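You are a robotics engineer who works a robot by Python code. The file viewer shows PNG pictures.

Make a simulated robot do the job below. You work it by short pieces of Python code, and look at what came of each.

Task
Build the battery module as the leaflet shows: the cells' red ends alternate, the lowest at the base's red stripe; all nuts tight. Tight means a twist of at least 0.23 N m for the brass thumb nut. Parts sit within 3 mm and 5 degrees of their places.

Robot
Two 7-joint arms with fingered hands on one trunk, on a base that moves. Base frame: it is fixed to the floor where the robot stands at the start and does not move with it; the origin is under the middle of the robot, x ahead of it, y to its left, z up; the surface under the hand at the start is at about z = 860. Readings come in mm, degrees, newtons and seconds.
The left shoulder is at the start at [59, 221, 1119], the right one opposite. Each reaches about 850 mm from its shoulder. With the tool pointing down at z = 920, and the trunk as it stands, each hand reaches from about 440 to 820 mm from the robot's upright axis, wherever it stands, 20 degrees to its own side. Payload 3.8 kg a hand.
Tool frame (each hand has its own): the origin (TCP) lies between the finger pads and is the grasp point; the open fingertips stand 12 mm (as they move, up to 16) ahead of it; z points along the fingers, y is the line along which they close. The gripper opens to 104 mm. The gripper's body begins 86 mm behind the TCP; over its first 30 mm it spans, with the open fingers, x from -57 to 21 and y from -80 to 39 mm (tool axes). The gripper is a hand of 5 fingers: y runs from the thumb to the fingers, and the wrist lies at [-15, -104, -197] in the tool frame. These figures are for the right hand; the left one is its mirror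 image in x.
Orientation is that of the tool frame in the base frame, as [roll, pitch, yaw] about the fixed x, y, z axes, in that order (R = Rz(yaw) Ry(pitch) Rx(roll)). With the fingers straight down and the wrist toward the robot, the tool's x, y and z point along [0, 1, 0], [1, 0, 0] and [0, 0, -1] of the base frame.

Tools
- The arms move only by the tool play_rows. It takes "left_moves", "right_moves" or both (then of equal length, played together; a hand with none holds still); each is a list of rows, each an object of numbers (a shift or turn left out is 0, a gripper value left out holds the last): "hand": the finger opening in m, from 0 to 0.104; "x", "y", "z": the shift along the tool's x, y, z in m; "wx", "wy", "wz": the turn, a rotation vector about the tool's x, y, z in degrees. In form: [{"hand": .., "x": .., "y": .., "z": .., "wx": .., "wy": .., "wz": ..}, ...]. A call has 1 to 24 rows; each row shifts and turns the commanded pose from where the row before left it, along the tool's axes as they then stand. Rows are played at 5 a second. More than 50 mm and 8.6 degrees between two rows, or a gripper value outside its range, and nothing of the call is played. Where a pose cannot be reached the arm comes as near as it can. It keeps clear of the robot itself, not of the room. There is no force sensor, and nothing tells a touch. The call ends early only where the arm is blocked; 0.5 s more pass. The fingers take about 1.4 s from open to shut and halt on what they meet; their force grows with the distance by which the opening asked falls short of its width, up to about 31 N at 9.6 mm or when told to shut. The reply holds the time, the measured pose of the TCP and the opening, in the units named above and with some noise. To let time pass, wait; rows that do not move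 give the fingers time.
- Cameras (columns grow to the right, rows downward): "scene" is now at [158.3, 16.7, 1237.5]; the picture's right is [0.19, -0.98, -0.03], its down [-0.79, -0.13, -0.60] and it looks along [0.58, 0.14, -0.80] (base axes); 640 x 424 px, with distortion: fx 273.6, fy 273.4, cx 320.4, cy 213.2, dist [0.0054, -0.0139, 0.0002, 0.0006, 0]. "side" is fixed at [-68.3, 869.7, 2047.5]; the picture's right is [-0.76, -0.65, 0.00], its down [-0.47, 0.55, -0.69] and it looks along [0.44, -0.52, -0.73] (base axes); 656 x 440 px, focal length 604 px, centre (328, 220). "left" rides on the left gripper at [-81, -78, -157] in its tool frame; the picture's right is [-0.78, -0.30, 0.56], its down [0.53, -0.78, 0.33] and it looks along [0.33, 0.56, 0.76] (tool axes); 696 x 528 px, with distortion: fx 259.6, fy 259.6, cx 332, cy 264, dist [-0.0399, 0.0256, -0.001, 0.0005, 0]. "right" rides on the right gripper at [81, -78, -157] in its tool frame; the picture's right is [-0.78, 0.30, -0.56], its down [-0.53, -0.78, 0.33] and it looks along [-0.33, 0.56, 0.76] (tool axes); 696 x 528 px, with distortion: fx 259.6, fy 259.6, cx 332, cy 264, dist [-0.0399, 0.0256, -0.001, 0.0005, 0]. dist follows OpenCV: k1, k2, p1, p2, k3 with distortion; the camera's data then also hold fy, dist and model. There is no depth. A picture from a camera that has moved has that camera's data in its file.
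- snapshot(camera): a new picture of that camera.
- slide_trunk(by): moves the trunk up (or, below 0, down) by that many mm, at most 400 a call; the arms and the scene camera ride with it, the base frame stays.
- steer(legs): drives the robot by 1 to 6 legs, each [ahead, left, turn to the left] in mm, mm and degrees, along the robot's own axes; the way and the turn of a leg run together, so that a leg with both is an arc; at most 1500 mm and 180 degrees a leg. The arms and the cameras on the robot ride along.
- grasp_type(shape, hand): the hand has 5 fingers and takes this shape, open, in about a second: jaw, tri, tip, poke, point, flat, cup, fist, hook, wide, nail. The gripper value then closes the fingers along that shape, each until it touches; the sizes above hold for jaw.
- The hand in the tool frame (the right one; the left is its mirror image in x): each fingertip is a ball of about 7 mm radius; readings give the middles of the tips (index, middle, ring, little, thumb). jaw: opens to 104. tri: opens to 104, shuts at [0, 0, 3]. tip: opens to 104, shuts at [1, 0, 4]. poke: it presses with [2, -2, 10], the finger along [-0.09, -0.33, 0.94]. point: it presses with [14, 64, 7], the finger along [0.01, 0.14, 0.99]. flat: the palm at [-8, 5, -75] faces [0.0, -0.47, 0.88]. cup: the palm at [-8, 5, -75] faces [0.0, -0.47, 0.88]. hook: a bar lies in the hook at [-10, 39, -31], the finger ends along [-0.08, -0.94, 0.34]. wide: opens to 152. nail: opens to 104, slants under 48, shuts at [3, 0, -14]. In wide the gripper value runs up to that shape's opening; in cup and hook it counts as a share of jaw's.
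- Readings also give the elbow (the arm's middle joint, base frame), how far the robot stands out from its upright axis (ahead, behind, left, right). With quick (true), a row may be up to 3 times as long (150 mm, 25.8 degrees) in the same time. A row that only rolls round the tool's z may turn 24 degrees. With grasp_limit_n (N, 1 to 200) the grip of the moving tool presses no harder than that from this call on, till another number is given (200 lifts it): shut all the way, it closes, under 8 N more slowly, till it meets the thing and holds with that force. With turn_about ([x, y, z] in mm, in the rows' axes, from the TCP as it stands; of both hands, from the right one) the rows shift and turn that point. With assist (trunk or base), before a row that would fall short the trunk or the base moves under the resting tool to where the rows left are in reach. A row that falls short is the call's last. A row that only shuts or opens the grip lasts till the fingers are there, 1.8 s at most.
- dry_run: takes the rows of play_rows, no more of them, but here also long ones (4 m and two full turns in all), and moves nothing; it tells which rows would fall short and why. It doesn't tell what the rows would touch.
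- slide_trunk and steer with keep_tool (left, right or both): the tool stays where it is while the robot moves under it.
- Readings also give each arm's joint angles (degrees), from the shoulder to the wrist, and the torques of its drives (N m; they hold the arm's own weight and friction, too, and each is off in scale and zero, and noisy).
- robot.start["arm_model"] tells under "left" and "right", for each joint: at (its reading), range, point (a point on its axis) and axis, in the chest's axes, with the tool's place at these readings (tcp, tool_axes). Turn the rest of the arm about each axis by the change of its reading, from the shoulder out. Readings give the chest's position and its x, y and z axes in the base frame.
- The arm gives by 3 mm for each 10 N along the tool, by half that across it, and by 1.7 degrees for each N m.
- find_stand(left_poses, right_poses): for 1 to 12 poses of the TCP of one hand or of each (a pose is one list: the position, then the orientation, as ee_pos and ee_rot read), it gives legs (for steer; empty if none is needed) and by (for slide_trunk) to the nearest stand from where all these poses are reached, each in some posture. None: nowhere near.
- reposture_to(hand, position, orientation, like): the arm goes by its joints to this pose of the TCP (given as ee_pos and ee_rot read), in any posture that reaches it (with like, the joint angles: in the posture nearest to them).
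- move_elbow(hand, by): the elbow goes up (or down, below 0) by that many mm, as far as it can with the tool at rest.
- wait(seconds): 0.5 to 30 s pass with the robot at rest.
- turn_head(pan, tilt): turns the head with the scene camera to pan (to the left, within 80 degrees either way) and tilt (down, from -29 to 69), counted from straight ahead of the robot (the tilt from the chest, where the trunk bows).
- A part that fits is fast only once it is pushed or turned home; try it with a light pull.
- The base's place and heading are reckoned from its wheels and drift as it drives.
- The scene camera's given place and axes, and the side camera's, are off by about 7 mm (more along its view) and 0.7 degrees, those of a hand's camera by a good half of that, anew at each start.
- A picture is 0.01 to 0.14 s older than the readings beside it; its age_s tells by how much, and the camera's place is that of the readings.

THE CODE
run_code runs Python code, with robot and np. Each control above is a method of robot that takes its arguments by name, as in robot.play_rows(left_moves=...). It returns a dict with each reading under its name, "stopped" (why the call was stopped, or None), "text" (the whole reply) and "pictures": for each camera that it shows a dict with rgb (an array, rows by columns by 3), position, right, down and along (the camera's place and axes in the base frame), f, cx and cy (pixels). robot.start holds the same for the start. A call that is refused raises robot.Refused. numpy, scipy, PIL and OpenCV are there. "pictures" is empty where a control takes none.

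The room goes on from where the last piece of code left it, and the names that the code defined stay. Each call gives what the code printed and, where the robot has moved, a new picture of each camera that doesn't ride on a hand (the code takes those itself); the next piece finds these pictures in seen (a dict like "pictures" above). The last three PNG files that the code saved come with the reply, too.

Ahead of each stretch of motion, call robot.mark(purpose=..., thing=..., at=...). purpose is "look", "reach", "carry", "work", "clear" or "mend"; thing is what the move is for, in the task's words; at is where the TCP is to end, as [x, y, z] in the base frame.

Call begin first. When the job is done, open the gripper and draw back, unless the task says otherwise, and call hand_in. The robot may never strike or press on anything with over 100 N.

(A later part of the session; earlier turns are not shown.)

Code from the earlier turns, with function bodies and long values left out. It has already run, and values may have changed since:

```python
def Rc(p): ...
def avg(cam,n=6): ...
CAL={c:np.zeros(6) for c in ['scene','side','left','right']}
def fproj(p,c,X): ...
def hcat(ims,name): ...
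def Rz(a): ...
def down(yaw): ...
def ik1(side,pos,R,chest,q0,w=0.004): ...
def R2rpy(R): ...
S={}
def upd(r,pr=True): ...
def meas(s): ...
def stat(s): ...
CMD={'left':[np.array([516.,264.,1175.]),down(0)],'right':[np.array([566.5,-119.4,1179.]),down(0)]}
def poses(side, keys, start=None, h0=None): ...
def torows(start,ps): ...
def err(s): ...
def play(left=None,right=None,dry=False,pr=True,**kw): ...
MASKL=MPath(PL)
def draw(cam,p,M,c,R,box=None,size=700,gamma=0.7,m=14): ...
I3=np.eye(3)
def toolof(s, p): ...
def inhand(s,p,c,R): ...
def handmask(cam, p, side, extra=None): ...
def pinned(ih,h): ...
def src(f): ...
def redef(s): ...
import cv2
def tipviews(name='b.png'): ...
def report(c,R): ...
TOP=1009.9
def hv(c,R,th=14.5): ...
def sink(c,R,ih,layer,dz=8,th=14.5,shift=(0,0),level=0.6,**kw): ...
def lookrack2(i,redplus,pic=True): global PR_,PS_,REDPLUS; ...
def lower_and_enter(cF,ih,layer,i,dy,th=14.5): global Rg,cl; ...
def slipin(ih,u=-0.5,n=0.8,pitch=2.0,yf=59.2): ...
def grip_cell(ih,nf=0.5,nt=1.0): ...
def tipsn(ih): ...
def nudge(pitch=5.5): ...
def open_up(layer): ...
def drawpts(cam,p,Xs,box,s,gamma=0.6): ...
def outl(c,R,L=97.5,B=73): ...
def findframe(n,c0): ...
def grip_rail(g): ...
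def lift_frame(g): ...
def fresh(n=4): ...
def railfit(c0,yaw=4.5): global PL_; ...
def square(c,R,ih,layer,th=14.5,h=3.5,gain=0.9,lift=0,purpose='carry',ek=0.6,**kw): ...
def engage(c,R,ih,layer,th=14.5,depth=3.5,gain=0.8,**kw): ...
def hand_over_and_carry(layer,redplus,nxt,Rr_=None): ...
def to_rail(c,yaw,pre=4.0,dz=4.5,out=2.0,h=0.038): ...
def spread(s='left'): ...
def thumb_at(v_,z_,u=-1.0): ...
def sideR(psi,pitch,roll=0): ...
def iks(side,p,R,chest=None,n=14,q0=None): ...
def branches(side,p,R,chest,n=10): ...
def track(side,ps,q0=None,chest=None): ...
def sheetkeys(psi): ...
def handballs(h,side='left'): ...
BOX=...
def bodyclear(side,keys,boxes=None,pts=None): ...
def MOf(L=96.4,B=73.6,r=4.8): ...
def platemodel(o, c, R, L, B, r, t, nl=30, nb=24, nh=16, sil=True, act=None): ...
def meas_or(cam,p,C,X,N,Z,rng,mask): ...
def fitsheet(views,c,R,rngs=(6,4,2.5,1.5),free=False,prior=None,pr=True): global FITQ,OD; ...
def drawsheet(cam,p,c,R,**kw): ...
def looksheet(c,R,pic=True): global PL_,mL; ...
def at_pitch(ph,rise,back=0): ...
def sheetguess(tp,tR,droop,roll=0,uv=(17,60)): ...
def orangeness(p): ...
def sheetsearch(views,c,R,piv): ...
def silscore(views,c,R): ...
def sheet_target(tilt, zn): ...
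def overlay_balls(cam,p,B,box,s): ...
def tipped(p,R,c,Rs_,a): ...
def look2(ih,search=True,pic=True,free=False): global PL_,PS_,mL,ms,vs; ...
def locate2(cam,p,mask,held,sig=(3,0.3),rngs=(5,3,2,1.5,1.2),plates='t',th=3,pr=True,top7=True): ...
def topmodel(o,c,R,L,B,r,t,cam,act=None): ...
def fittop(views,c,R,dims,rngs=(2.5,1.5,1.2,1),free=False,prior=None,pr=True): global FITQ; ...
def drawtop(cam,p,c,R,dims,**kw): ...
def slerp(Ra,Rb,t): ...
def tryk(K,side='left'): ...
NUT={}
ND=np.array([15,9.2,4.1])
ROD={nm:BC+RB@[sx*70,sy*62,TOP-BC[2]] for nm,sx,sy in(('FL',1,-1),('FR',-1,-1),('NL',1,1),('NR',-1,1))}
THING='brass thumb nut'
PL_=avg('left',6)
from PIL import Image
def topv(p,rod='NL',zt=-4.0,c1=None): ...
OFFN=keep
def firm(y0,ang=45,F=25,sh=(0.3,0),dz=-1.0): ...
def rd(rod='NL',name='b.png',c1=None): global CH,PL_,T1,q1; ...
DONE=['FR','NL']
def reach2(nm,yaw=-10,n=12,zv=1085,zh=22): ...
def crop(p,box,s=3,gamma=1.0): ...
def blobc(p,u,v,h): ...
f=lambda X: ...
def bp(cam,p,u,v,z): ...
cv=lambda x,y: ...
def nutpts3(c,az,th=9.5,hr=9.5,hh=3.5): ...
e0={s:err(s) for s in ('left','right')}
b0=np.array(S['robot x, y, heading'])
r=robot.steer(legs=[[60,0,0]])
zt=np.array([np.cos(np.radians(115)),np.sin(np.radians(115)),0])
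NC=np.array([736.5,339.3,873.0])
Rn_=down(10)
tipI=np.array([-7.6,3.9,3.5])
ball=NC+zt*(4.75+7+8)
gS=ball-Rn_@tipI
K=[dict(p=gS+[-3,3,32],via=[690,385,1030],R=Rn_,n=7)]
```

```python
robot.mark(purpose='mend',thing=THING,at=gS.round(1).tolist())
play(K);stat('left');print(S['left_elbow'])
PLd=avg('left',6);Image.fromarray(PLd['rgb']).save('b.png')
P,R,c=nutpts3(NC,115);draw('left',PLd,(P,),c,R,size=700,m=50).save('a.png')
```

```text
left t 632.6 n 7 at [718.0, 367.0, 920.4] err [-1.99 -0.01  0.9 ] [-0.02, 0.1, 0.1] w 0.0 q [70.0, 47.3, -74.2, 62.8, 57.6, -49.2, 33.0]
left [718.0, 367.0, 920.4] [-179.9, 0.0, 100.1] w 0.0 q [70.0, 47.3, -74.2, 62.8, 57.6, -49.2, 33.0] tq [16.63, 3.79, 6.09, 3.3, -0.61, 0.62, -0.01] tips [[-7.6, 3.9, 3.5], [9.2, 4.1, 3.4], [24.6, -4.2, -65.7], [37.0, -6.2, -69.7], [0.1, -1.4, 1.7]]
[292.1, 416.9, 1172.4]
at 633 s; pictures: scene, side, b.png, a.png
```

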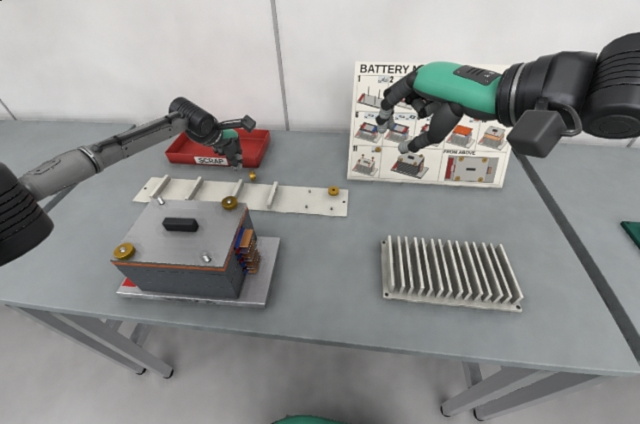

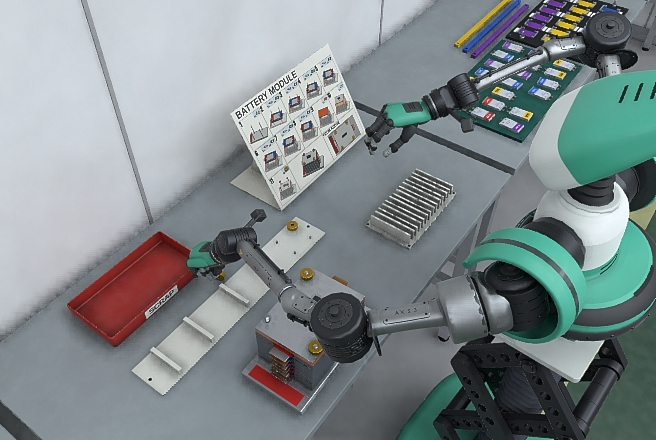

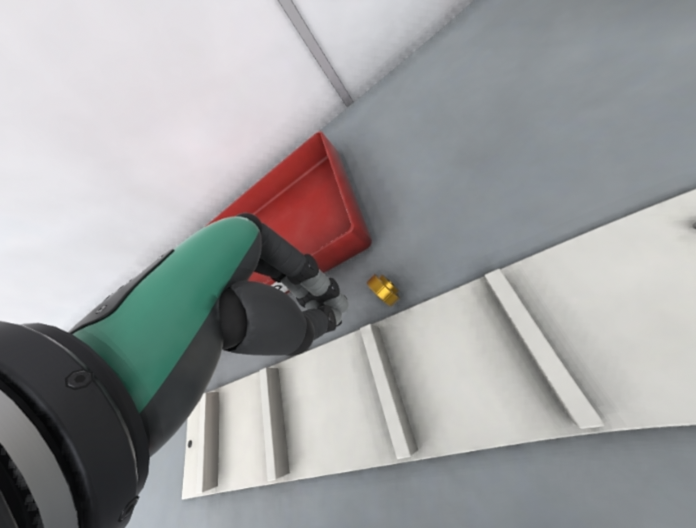

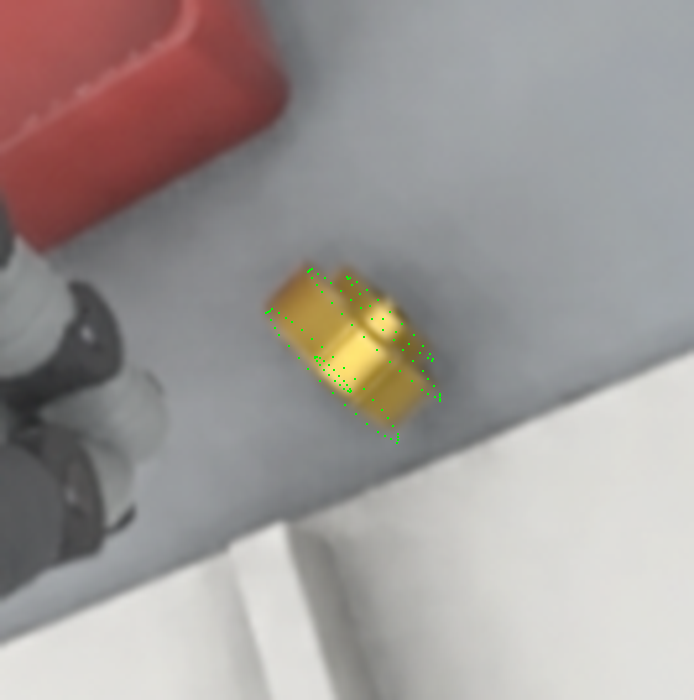

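```python
NC=NC+[1.3,0.6,0];ball=NC+zt*(4.75+7+6);ball[2]=884.5;gS=ball-Rn_@tipI+[1.5,0,0]
K=[dict(p=gS+[-1,1,12],n=1),dict(p=gS,n=1)]+[dict(p=gS-zt*d,n=1) for d in (6,12,18)]+[dict(p=gS-zt*20+[0,0,8],n=1),dict(p=[742,326,915],h=0.046,n=2)]
print(maxstep(K),tryk(K))
robot.mark(purpose='mend',thing=THING,at=[742,326,915])
play(K);stat('left')
PLd=avg('left',6);Image.fromarray(PLd['rgb']).save('b.png');around('left',PLd,np.array([745,320,870.]),60,700).save('a.png')
```

```text
(np.float64(20.6), np.float64(0.0)) (8, 'every row is in reach')
left t 634.6 n 8 at [741.1, 325.4, 916.0] err [-0.9 -0.6  1. ] [0.21, -0.06, 0.3] w 32.2 q [70.8, 39.4, -73.8, 56.7, 54.3, -50.0, 35.0]
left [741.1, 325.4, 916.0] [179.9, -0.2, 100.3] w 32.2 q [70.8, 39.4, -73.8, 56.7, 54.3, -50.0, 35.0] tq [17.73, 2.74, 5.57, 3.25, -0.48, 0.62, -0.09] tips [[-8.8, 25.4, 3.9], [8.7, 24.9, 4.2], [25.3, -7.0, -57.9], [36.1, -9.1, -62.1], [0.5, -26.1, 3.0]]
at 635 s; pictures: scene, side, b.png, a.png
```

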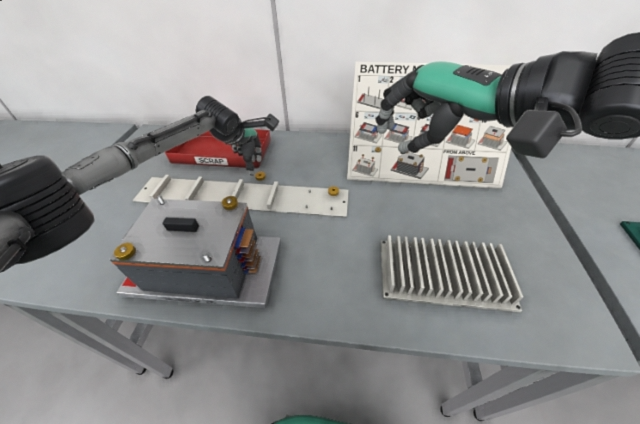

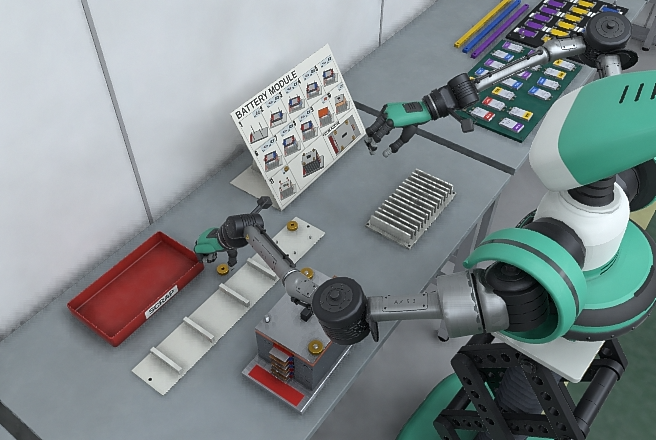

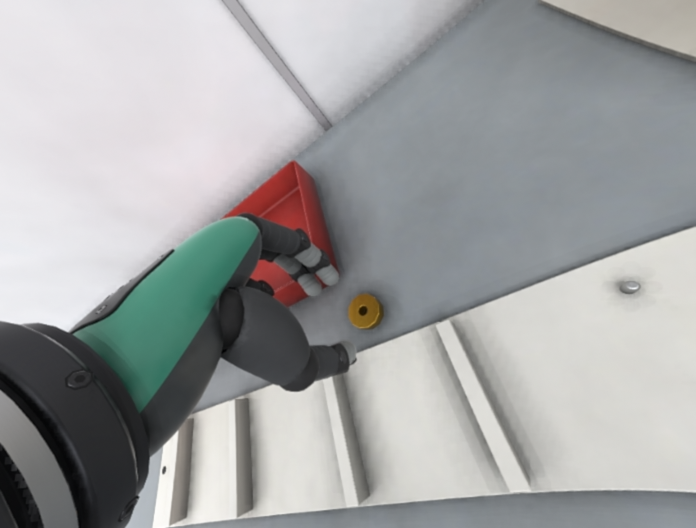

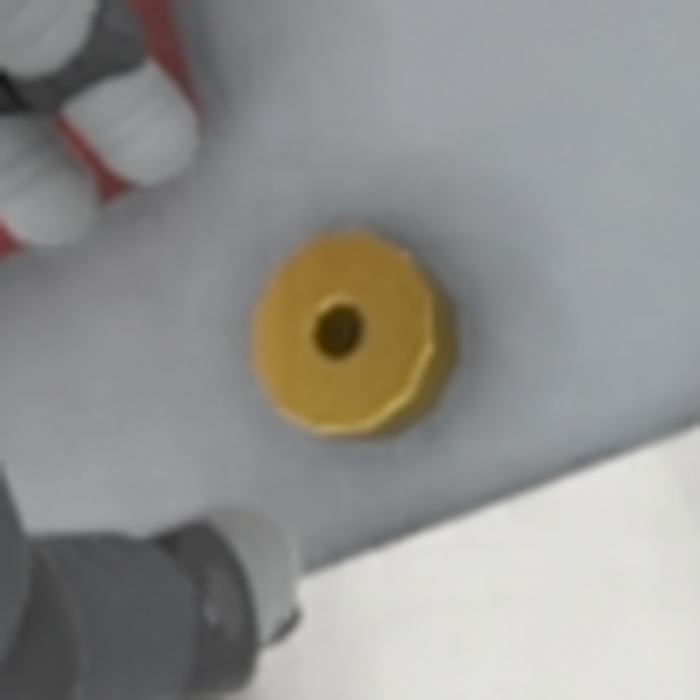

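```python
b,n=blobc(PLd,365,311,26);x0=bp('left',PLd,*b,868)
c1,R1,d,n,q=fitnut([('left',PLd,tipmask('left',PLd),1)],np.r_[x0,871.5],I3,ND,free=(0,1,5),ph=True);print(c1,R2rpy(R1),n,q,phase2(PLd,c1));NUT['fall']=(c1,R1)
drawnut('left',PLd,c1,R1,ND,size=500).save('a.png')
print('board edge',bp('left',PLd,400,334,864.3),bp('left',PLd,362,350,864.3),bp('left',PLd,560,277,864.3))
PS2=avg('scene',6);PD2=avg('side',6);hcat([crop(PS2,(235,115,295,175),9),crop(PD2,(175,235,235,295),9)],'b.png');crop(PLd,(260,140,400,330),4).save('c.png')
```

```text
[748.48 320.21 871.5 ] [0.   0.   2.42] 50 0.1193332021523997 [(2.6, 0.13, 14.7), (3.6, 0.16, 14.3)]
board edge [722.3 296.5] [718.6 332. ] [727.6 187.5]
at 635 s; pictures: a.png, b.png, c.png
```

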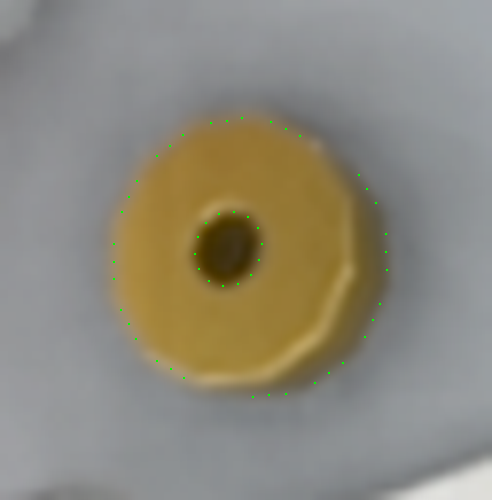

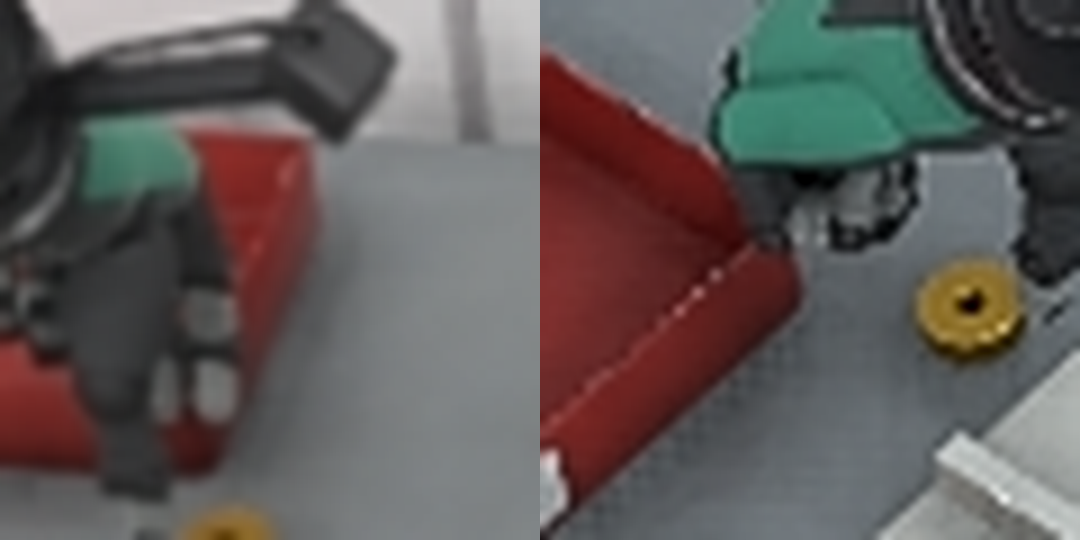

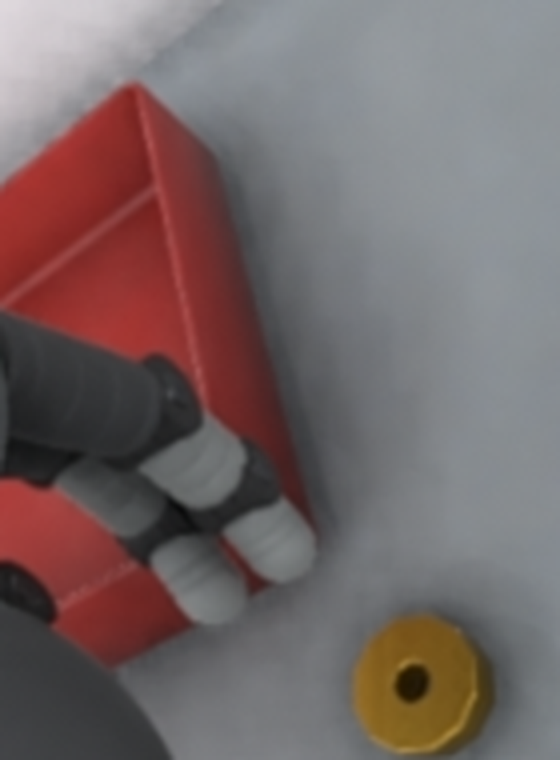

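```python
for k in ('sheet','pad','plate'): BOX.pop(k,None)
Rt=Rz(5.2);BOX['tray']=(np.array([789,341,0])+Rt@[60,95,0]+[0,0,879],Rt,[60,95,21])
BOX['board']=(np.array([720.3,315,0])+Rz(4.9)@[-50,0,0]+[0,0,861.4],Rz(4.9),[50,300,2.9])
for yaw in (-12,3,18,33,48):
    R=down(yaw);g=np.r_[(c1-R@OFFN)[:2],871.8];print(yaw,end=' ');bodyclear('left',[(g,R,0.038)],boxes=('tray','board','table'))
```

```text
-12 left {'table': (2.1, 0), 'tray': (6.1, 0), 'board': (-2.5, 0), 'rods': (119.6, 0)}
3 left {'table': (2.1, 0), 'tray': (1.9, 0), 'board': (-3.1, 0), 'rods': (107.3, 0)}
18 left {'table': (2.1, 0), 'tray': (0.5, 0), 'board': (-2.9, 0), 'rods': (100.9, 0)}
33 left {'table': (2.1, 0), 'tray': (1.3, 0), 'board': (-1.4, 0), 'rods': (106.0, 0)}
48 left {'table': (2.1, 0), 'tray': (1.2, 0), 'board': (1.8, 0), 'rods': (120.4, 0)}
at 635 s; pictures: none, as the robot has not moved
```

```python
print('bottom',bp('side',PD2,203.4,267.5,858.5))
for z in (880,885,890,895,900): print(z,bp('side',PD2,198.4,261.7,z), 'far rim corner',bp('left',PLd,260+135/4-.5,140+83/4-.5,z))
print('far bottom',bp('left',PLd,260+217/4-.5,140+160/4-.5,858.5),'near bottom',bp('left',PLd,260+316/4-.5,140+545/4-.5,858.5),bp('left',PLd,260+120/4-.5,140+665/4-.5,858.5))
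for yaw in (-42,-27,48,63,78):
    R=down(yaw);g=np.r_[(c1-R@OFFN)[:2],871.8];print(yaw,tryk([dict(p=g,R=R,n=3)]),end=' ');bodyclear('left',[(g,R,0.038)],boxes=('tray','board','table'))
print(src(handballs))
```

```text
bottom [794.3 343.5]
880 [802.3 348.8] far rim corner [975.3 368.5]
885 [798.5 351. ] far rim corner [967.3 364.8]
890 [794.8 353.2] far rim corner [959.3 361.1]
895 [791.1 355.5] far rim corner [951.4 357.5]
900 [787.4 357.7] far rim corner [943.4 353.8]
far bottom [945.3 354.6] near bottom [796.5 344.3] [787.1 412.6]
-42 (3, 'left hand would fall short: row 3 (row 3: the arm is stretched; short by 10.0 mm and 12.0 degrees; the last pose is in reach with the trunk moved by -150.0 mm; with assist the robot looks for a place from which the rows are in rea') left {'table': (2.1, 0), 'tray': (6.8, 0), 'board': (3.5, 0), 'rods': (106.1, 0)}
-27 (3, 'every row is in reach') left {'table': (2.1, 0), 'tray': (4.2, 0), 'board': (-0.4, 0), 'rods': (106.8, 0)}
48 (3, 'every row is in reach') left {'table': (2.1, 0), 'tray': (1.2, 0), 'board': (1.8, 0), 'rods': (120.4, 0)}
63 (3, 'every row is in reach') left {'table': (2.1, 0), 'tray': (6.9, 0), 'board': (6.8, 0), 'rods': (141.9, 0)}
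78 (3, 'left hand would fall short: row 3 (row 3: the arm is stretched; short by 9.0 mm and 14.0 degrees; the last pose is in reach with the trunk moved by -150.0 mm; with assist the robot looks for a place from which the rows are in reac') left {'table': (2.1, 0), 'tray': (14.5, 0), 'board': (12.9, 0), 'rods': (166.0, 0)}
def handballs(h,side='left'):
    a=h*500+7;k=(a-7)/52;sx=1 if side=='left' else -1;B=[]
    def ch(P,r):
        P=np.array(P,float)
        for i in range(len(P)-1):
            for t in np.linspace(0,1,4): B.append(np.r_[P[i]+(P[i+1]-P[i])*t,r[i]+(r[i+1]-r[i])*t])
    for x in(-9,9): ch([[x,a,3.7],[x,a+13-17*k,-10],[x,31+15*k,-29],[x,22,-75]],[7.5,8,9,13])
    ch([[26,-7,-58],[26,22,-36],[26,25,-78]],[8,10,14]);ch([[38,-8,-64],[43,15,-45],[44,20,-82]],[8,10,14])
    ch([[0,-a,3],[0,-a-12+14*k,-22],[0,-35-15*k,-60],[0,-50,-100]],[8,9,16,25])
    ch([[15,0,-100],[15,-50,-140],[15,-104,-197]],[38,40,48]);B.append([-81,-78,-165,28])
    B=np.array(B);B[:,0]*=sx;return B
at 635 s; pictures: scene, side
```

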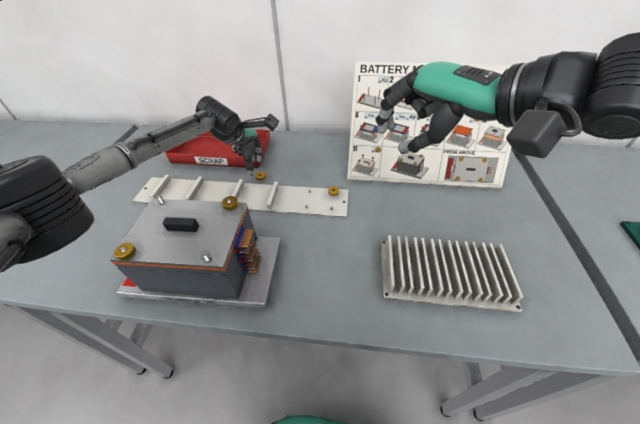

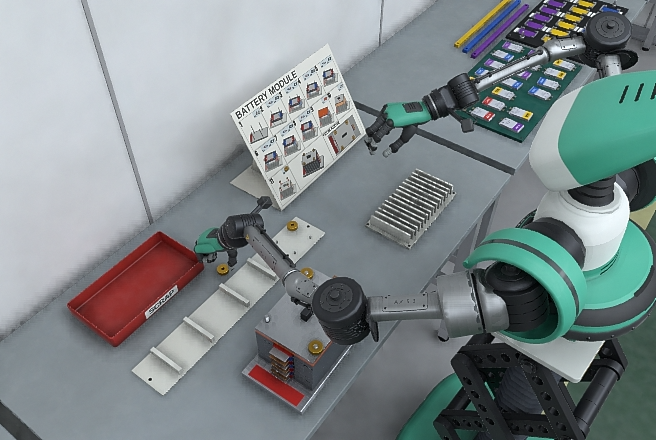

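```python
BOX['tray']=(np.array([792,343,0])+Rt@[60,95,0]+[0,0,878],Rt,[60,95,19.5])
R=down(50);g=np.r_[(c1-R@OFFN)[:2],871.5]
K=[dict(p=g+[0,0,16],R=R,h=0.041,n=5)];print(maxstep(K));bodyclear('left',K,boxes=('tray','board','table'))
robot.mark(purpose='reach',thing=THING,at=g.round(1).tolist())
play(K,grasp_limit_n=6);stat('left');ih=gripcheck('fall');Image.fromarray(PL_['rgb']).save('b.png')
```

```text
(np.float64(5.7), np.float64(8.0))
left {'table': (17.8, 4), 'tray': (7.9, 4), 'board': (13.9, 4), 'rods': (115.0, 1)}
left t 636.2 n 5 at [746.2, 320.2, 886.4] err [-1.52  0.27 -1.1 ] [0.0, -0.0, -0.1] w 40.3 q [72.4, 22.9, -76.9, 38.8, 37.6, -66.1, 77.1]
left [746.2, 320.2, 886.4] [180.0, 0.0, 139.9] w 40.3 q [72.4, 22.9, -76.9, 38.8, 37.6, -66.1, 77.1] tq [19.89, 1.95, 3.11, 3.44, -0.95, 0.2, -0.06] tips [[-9.0, 27.8, 3.4], [8.9, 26.6, 3.9], [25.5, -6.9, -54.8], [35.7, -8.1, -61.2], [-0.1, -27.5, 3.1]]
[747.81 319.21 871.5 ] 46 0.17 [-0.39 -0.27 15.61] tcp [747.69 319.66 887.11]
at 636 s; pictures: scene, side, a.png, b.png
```

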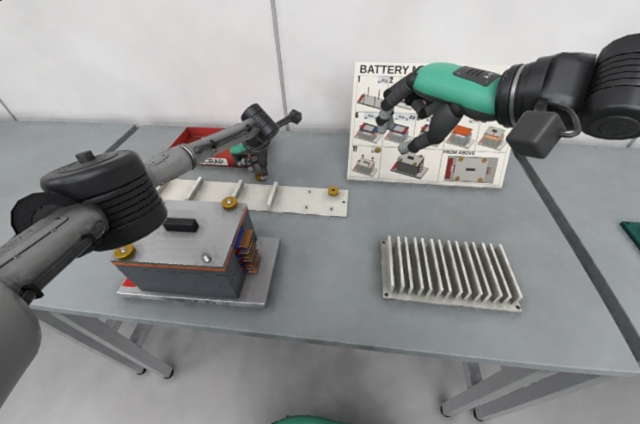

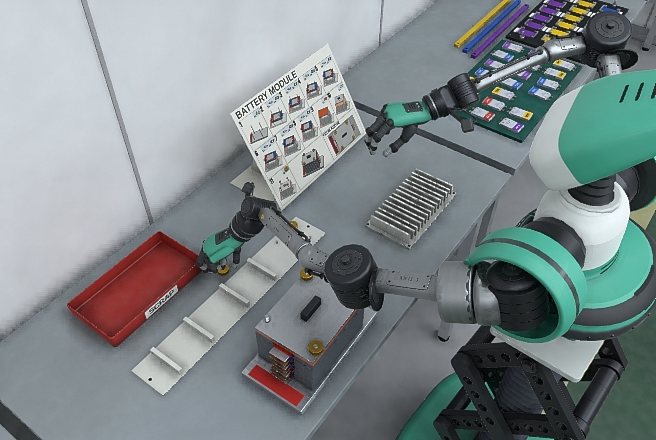

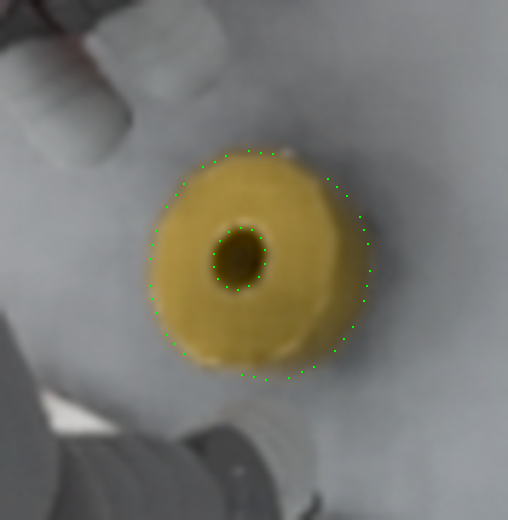

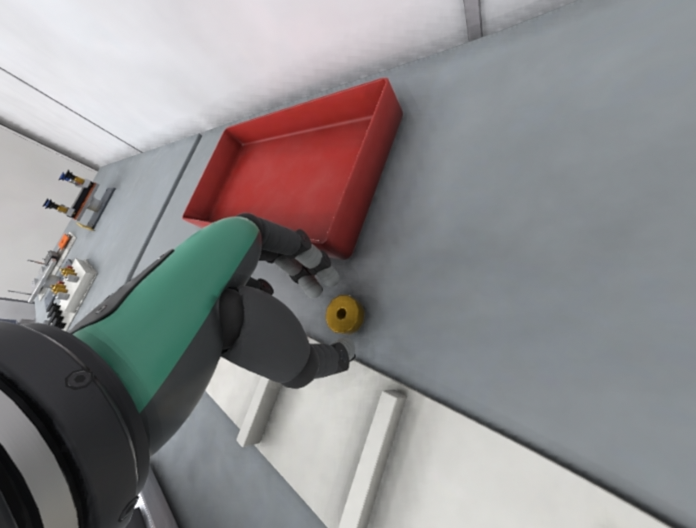

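```python
p0,R0_=CMD['left'];g=p0+R0_@[0,-0.5,15.0]
play([dict(p=g+[0,0,4],h=0.039,n=1),dict(p=g+[0,0,0.15],h=0.037,n=1),dict(p=g+[0,0,0.1],h=0.030,n=1),dict(p=g+[0,0,0.05],h=0.015,n=2),dict(p=g+[0,0,0.1],h=0.0,n=1),dict(p=g,h=0.0,n=2)],grasp_limit_n=6);stat('left')
ih=gripcheck('fall');ih2=heldcheck(ih)
```

```text
left t 639.0 n 8 at [745.5, 319.5, 873.6] err [-1.9  -0.05  1.1 ] [0.21, 0.09, -0.1] w 26.3 q [71.4, 21.5, -77.0, 36.2, 37.1, -64.2, 77.1]
left [745.5, 319.5, 873.6] [179.9, -0.2, 139.9] w 26.3 q [71.4, 21.5, -77.0, 36.2, 37.1, -64.2, 77.1] tq [19.4, 1.58, 3.03, 3.19, -0.84, 0.12, -0.08] tips [[-7.9, 20.5, 4.9], [8.8, 19.1, 2.8], [24.8, -5.5, -64.6], [36.4, -6.3, -69.5], [-0.6, -18.3, 3.5]]
[748.81 320.23 871.5 ] 34 0.14 [-1.45  1.06  1.25] tcp [747.02 320.35 872.75]
34 0.14 [-1.88  0.67  0.43] w 26.3
at 639 s; pictures: scene, side, a.png
```

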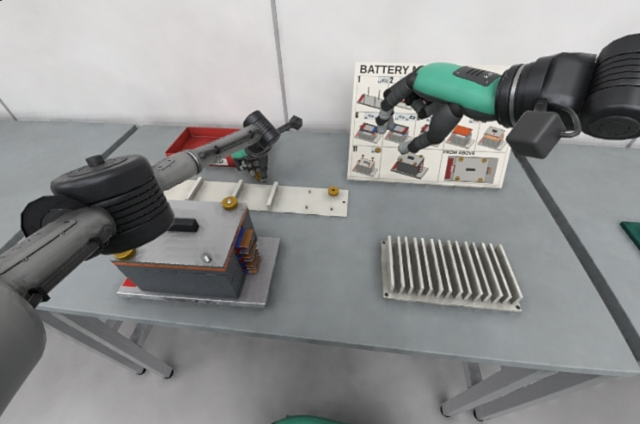

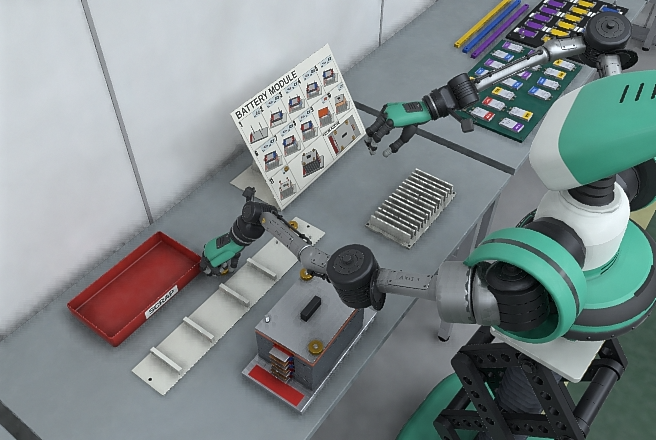

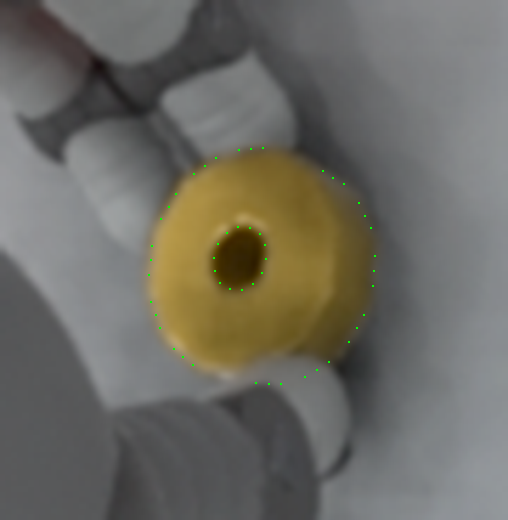

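```python
p0=CMD['left'][0].copy()
robot.mark(purpose='carry',thing=THING,at=[491,411,1028])
play([dict(p=p0+[0,0,z],n=1) for z in (6,14,24)]);stat('left')
def held6(ih):
    ih2=heldcheck(ih);tp,tR=toolof('left',PL_)
    c2,R2,d,n,q=fitnut([('left',PL_,tipmask('left',PL_),1)],tp+tR@ih2[0],tR@ih2[1],ND,free=(0,1,2,3,4,5),ph=False);print('rpy',R2rpy(R2).round(1),inhand('left',PL_,c2,R2)[0].round(2));return ih2
ih2=held6(ih);A=around('left',PL_,toolof('left',PL_)[0],32,520)
r=robot.wait(seconds=1.0);upd(r,False);stat('left');ih3=held6(ih2);B=around('left',PL_,toolof('left',PL_)[0],32,520);hcat([A,B],'b.png')
```

```text
left t 640.1 n 3 at [746.8, 319.4, 898.4] err [-0.6  -0.15  1.9 ] [0.14, 0.01, -0.1] w 25.7 q [72.8, 24.0, -76.0, 41.0, 37.2, -67.8, 76.8]
left [746.8, 319.4, 898.4] [179.9, -0.1, 139.9] w 25.7 q [72.8, 24.0, -76.0, 41.0, 37.2, -67.8, 76.8] tq [19.94, 1.58, 3.62, 3.14, -0.89, 0.2, -0.1] tips [[-9.6, 21.4, 4.4], [8.8, 19.1, 2.8], [24.9, -5.4, -64.3], [36.4, -6.3, -69.5], [-0.6, -18.3, 3.5]]
35 0.14 [-2.23  0.33  0.12] w 25.7
rpy [0.8 0.8 4.8] [-2.02  0.52  0.57]
left [746.8, 319.4, 898.2] [179.9, -0.2, 139.9] w 25.7 q [72.8, 23.9, -76.1, 41.0, 37.2, -67.7, 76.8] tq [19.75, 1.87, 3.61, 3.5, -0.95, 0.14, -0.06] tips [[-9.6, 21.4, 4.4], [8.8, 19.1, 2.8], [25.6, -4.3, -64.8], [37.3, -4.2, -70.0], [0.1, -18.0, 1.6]]
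35 0.17 [-1.55  0.89  1.21] w 25.7
rpy [0.3 2.8 8.4] [-2.07  0.45  0.28]
at 641 s; pictures: scene, side, a.png, b.png
```

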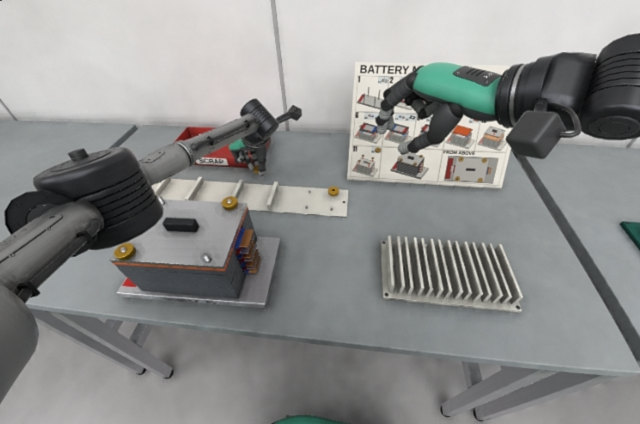

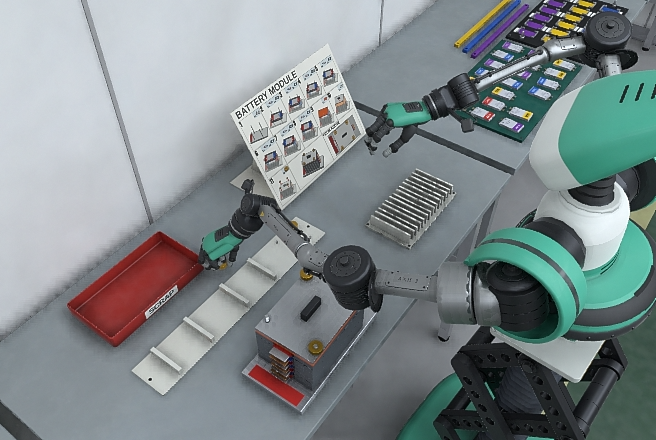

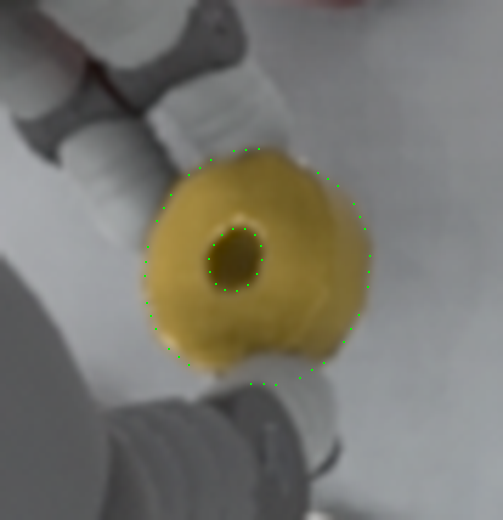

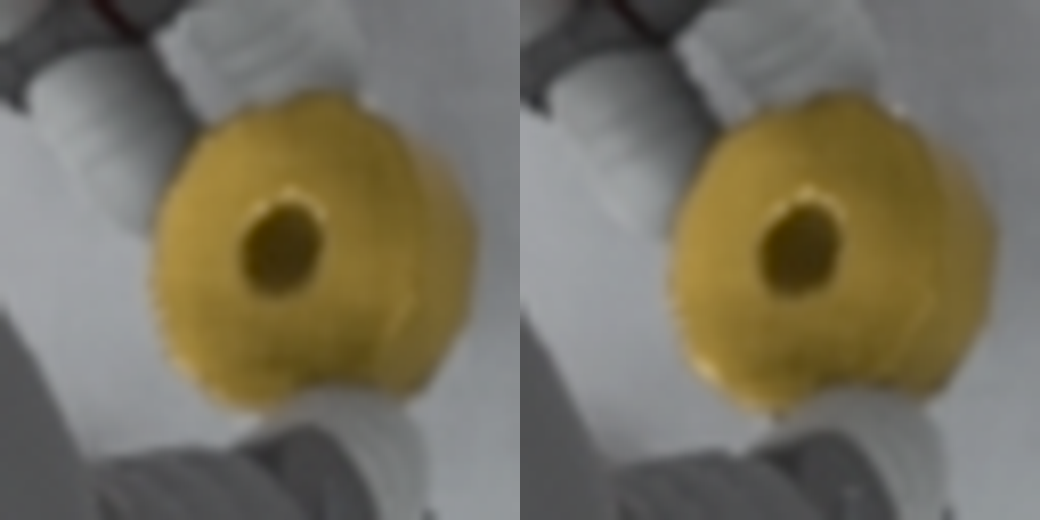

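```python
ihN=np.array([-2.0,0.5,0.5]);RNh=ih3[1]
K,pH=carry2('FL',50,off=[1.0,0.0],n=11,zv=1075);K[-1]['p']=K[-1]['p']+[0,0,1];print(pH,maxstep(K),tryk(K));bodyclear('left',K)
nutpts=np.array([[15*np.cos(a),15*np.sin(a),14] for a in np.arange(0,6.28,0.5)]);bodyclear('left',K,pts=nutpts)
CH=(np.array(S['chest position']),np.array(S['chest axes']).T)
K2=K+turnk('FL',50,-130,TOP+2,TOP-3);print(tryk(K2))
for q,e,m in track('left',poses('left',K2))[13:]: print(q.round(0),round(e,1),round(m,1))
```

```text
[ 490.51  412.15 1027.4 ] (np.float64(35.6), np.float64(0.0)) (14, 'every row is in reach')
left {'module': (24.5, 13), 'tabs': (49.3, 13), 'base': (138.5, 13), 'handle': (52.4, 13), 'table': (44.8, 0), 'nutFR': (103.7, 10), 'nutNL': (97.7, 13), 'tray': (32.2, 0), 'board': (43.5, 0), 'rods': (7.6, 13)}
left {'module': (21.7, 13), 'tabs': (42.8, 13), 'base': (135.7, 13), 'handle': (54.6, 13), 'table': (42.0, 0), 'nutFR': (100.4, 10), 'nutNL': (95.0, 13), 'tray': (36.9, 0), 'board': (37.7, 0), 'rods': (9.6, 13)}
(22, 'every row is in reach')
[ 79.  87. -80. 123.  50. -85.  89.] 0.0 20.8
[ 77.  94. -82. 124.  52. -65.  68.] 0.0 19.9
[ 77.  98. -83. 121.  66. -50.  37.] 0.0 23.4
[ 79.  98. -84. 113.  90. -45.  -3.] 0.0 30.7
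[ 80.  94. -85. 103. 112. -52. -40.] 0.0 40.6
[ 80.  87. -84.  92. 123. -66. -66.] 0.0 41.2
[ 80.  79. -82.  82. 125. -81. -87.] 0.0 33.6
[  83.   70.  -84.   72.  123.  -96. -105.] 0.0 19.1
[  88.   63.  -91.   66.  120. -106. -124.] 0.0 8.7
at 641 s; pictures: scene, side
```

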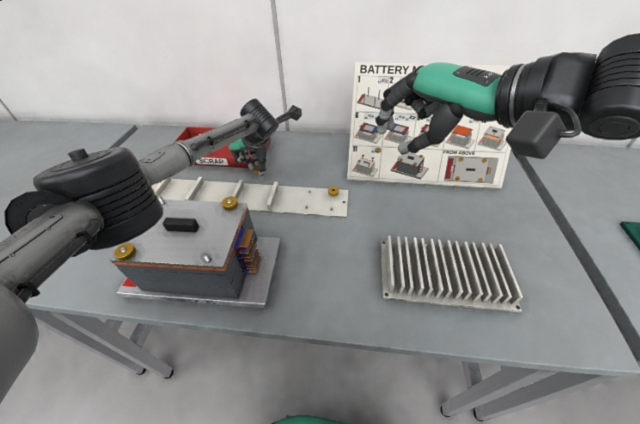

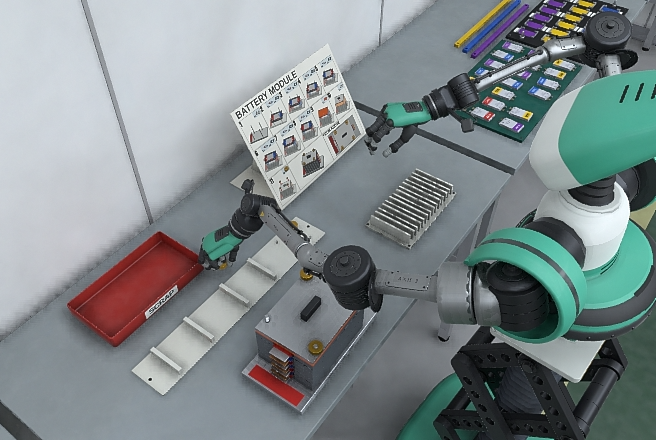

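```python
robot.mark(purpose='carry',thing=THING,at=[490.5,412,1013])
play(K);stat('left')
c1,R1=checkn('FL',free=(0,1,5),others=DONE,nms=('FL','NR'))
Image.fromarray(PL_['rgb']).save('b.png')
```

```text
left t 644.2 n 14 at [490.0, 412.5, 1029.0] err [-0.51  0.35  0.6 ] [0.0, -0.0, -0.2] w 23.6 q [69.5, 87.6, -70.5, 123.8, 50.0, -85.5, 88.4]
left [490.0, 412.5, 1029.0] [180.0, 0.0, 139.8] w 23.6 q [69.5, 87.6, -70.5, 123.8, 50.0, -85.5, 88.4] tq [8.79, 4.44, 6.82, 1.68, -0.96, -0.09, -0.1] tips [[-7.7, 20.8, 3.9], [8.8, 18.2, 2.4], [25.6, -4.3, -64.8], [37.3, -4.2, -70.0], [-0.7, -18.3, 2.7]]
loc left 39 0.19 [-2.    1.54  1.91  0.22 -0.03  0.36]
nut-rod [-0.88  1.21 18.23] ray [ 0.07 -0.72] rpy [ 0.1 -0.1  6.8] 34 0.11 in hand [-2.63  0.24  0.5 ] tcp-rod [-3.04  2.74 18.73]
at 644 s; pictures: scene, side, a.png, b.png
```

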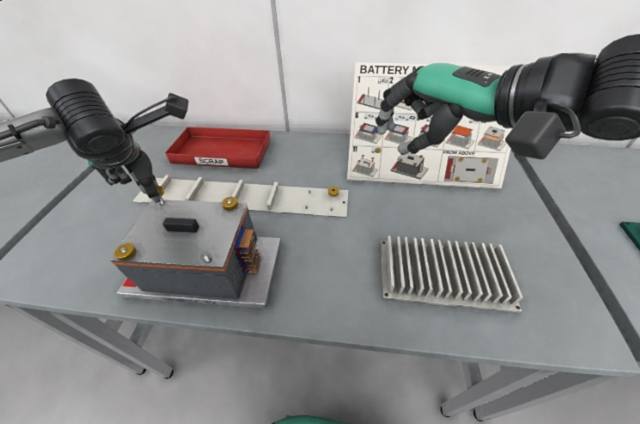

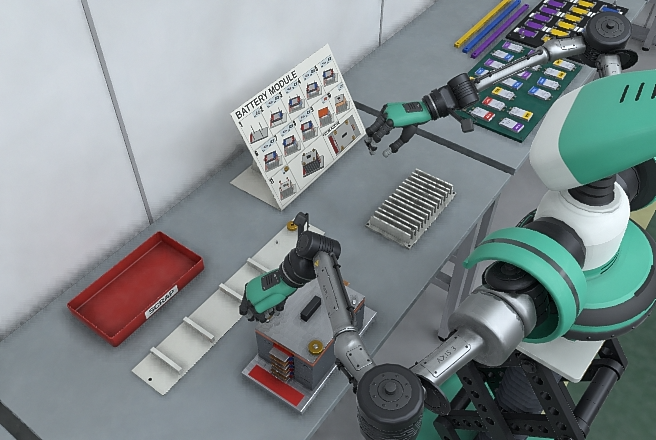

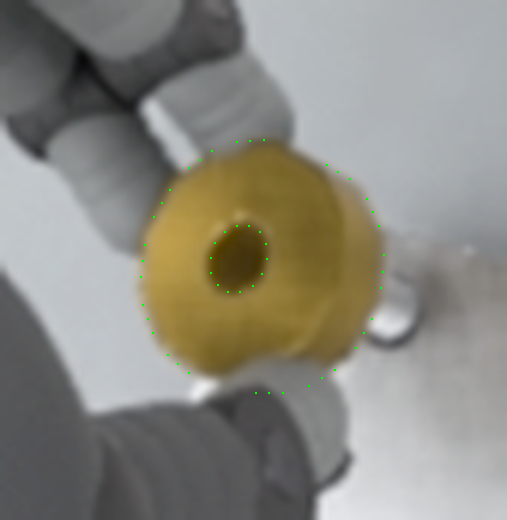

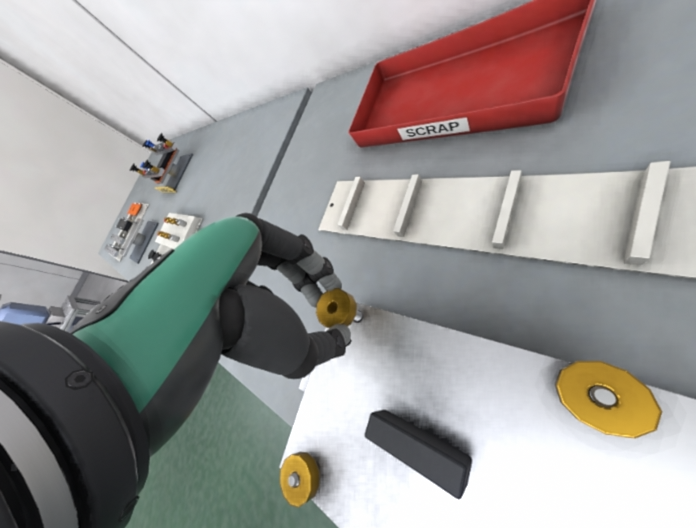

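```python
V=sideviews(c1,R1)
c2,R2,d,k,q=fitnut(V,c1,R1,ND,free=(0,1,2),ph=False,hole=False,rngs=(2.5,1.5,1));print('others',(c2-ROD['FL']).round(2),k,round(q,2))
c3,R3,d,k,q=fitnut(V+[('left',PL_,tipmask('left',PL_),1)],c1,R1,ND,free=(0,1,2),ph=False,hole=False,rngs=(2.5,1.5,1));print('all',(c3-ROD['FL']).round(2),k,round(q,2))
X,T=PL_['vis'];im=draw('left',PL_,(X,),np.zeros(3),I3,size=1000);im.save('b.png')
```

```text
others [ 0.2   3.49 16.84] 36 0.22
all [-0.99  2.67 16.11] 60 0.31
at 644 s; pictures: c.png, b.png
```

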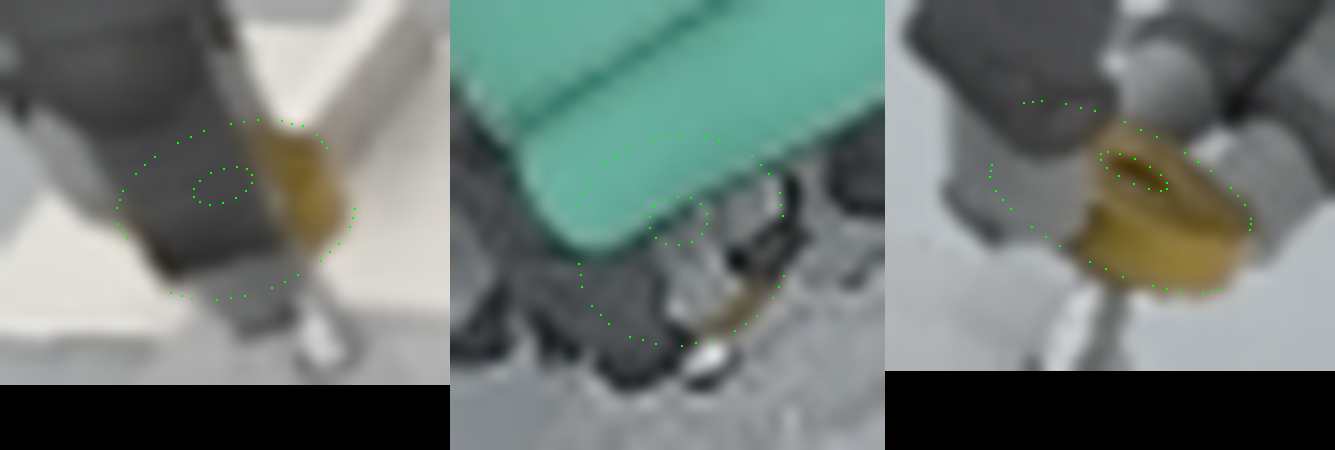

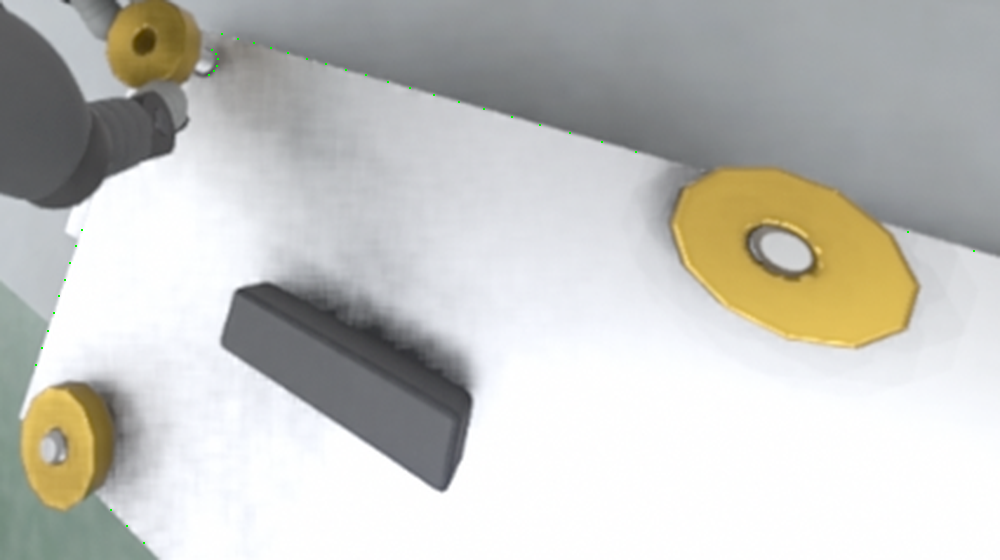

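```python
p0=CMD['left'][0].copy()
play([dict(p=p0+[0.9,-2.3,-1.8],n=1)]);ihN=np.array([-2.6,0.5,1.2])
c1,R1=checkn('FL',free=(0,1,5),others=DONE,nms=('FL','NR'))
V=sideviews(c1,R1)
c3,R3,d,k,q=fitnut(V+[('left',PL_,tipmask('left',PL_),1)],c1,R1,ND,free=(0,1,2),ph=False,hole=False,rngs=(2.5,1.5,1));print('all',(c3-ROD['FL']).round(2),k,round(q,2))
```

```text
left t 644.9 n 1 at [489.5, 410.1, 1028.4] err [-1.91  0.25  1.8 ] [0.14, 0.01, -0.2] w 23.4 q [69.4, 87.1, -70.6, 123.7, 49.7, -85.8, 88.7]
loc left 16 0.11 [-2.13  0.69 -0.34 -0.02 -0.1   0.15]
nut-rod [ 1.03 -0.96 17.51] ray [ 0.07 -0.72] rpy [0.1 0.1 3.9] 33 0.2 in hand [-1.77  0.53  1.2 ] tcp-rod [-0.65 -0.22 18.72]
all [ 0.86  0.25 15.71] 55 0.35
at 645 s; pictures: scene, side, a.png, c.png
```

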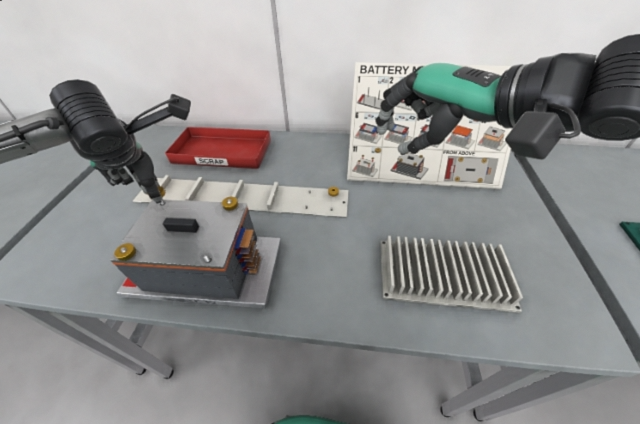

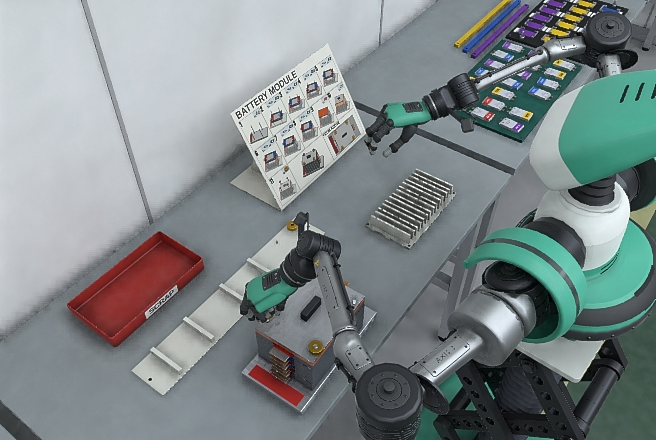

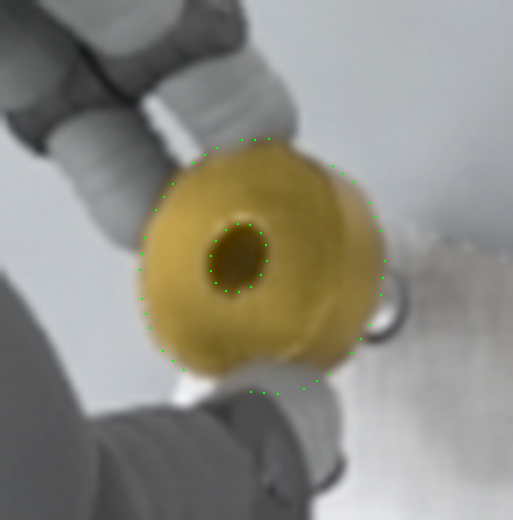

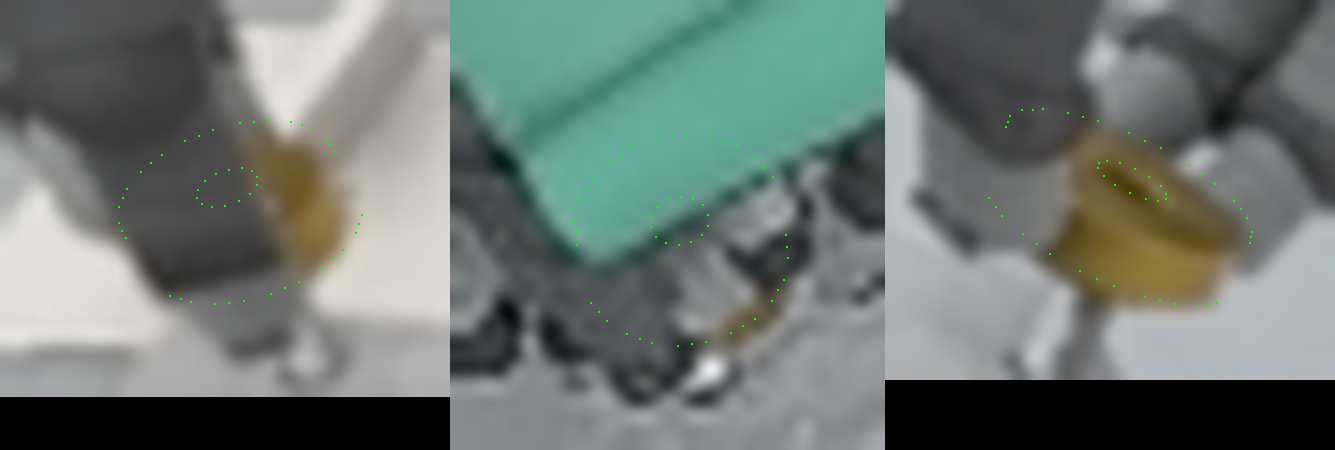

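```python
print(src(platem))
def ringfit(p,rod,r0=4.7,pic='b.png'):
    g=np.arange(-12,12,1/20);X,Y=np.meshgrid(g,g);c=np.r_[ROD[rod][:2],992.7];P=c+np.stack([X,-Y,0*X],-1)
    uv=fproj(p,p.get('C',CAL['left']),P.reshape(-1,3)).astype(np.float32).reshape(len(g),len(g),2)
    v=cv2.remap(p['rgb'].astype(np.float32),uv[...,0],uv[...,1],cv2.INTER_CUBIC);v=np.clip(v,0,255).astype(np.uint8)
    for a in np.radians(np.arange(0,360,15)): cv2.circle(v,(int(240+20*r0*np.cos(a)),int(240-20*r0*np.sin(a))),2,(255,0,0),-1)
    Image.fromarray(v).save(pic)
ringfit(PL_,'FL')
```

```text
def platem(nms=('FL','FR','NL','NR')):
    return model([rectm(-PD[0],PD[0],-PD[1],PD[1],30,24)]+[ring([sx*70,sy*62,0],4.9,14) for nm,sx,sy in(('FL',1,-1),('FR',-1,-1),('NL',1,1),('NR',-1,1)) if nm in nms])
at 645 s; pictures: b.png
```

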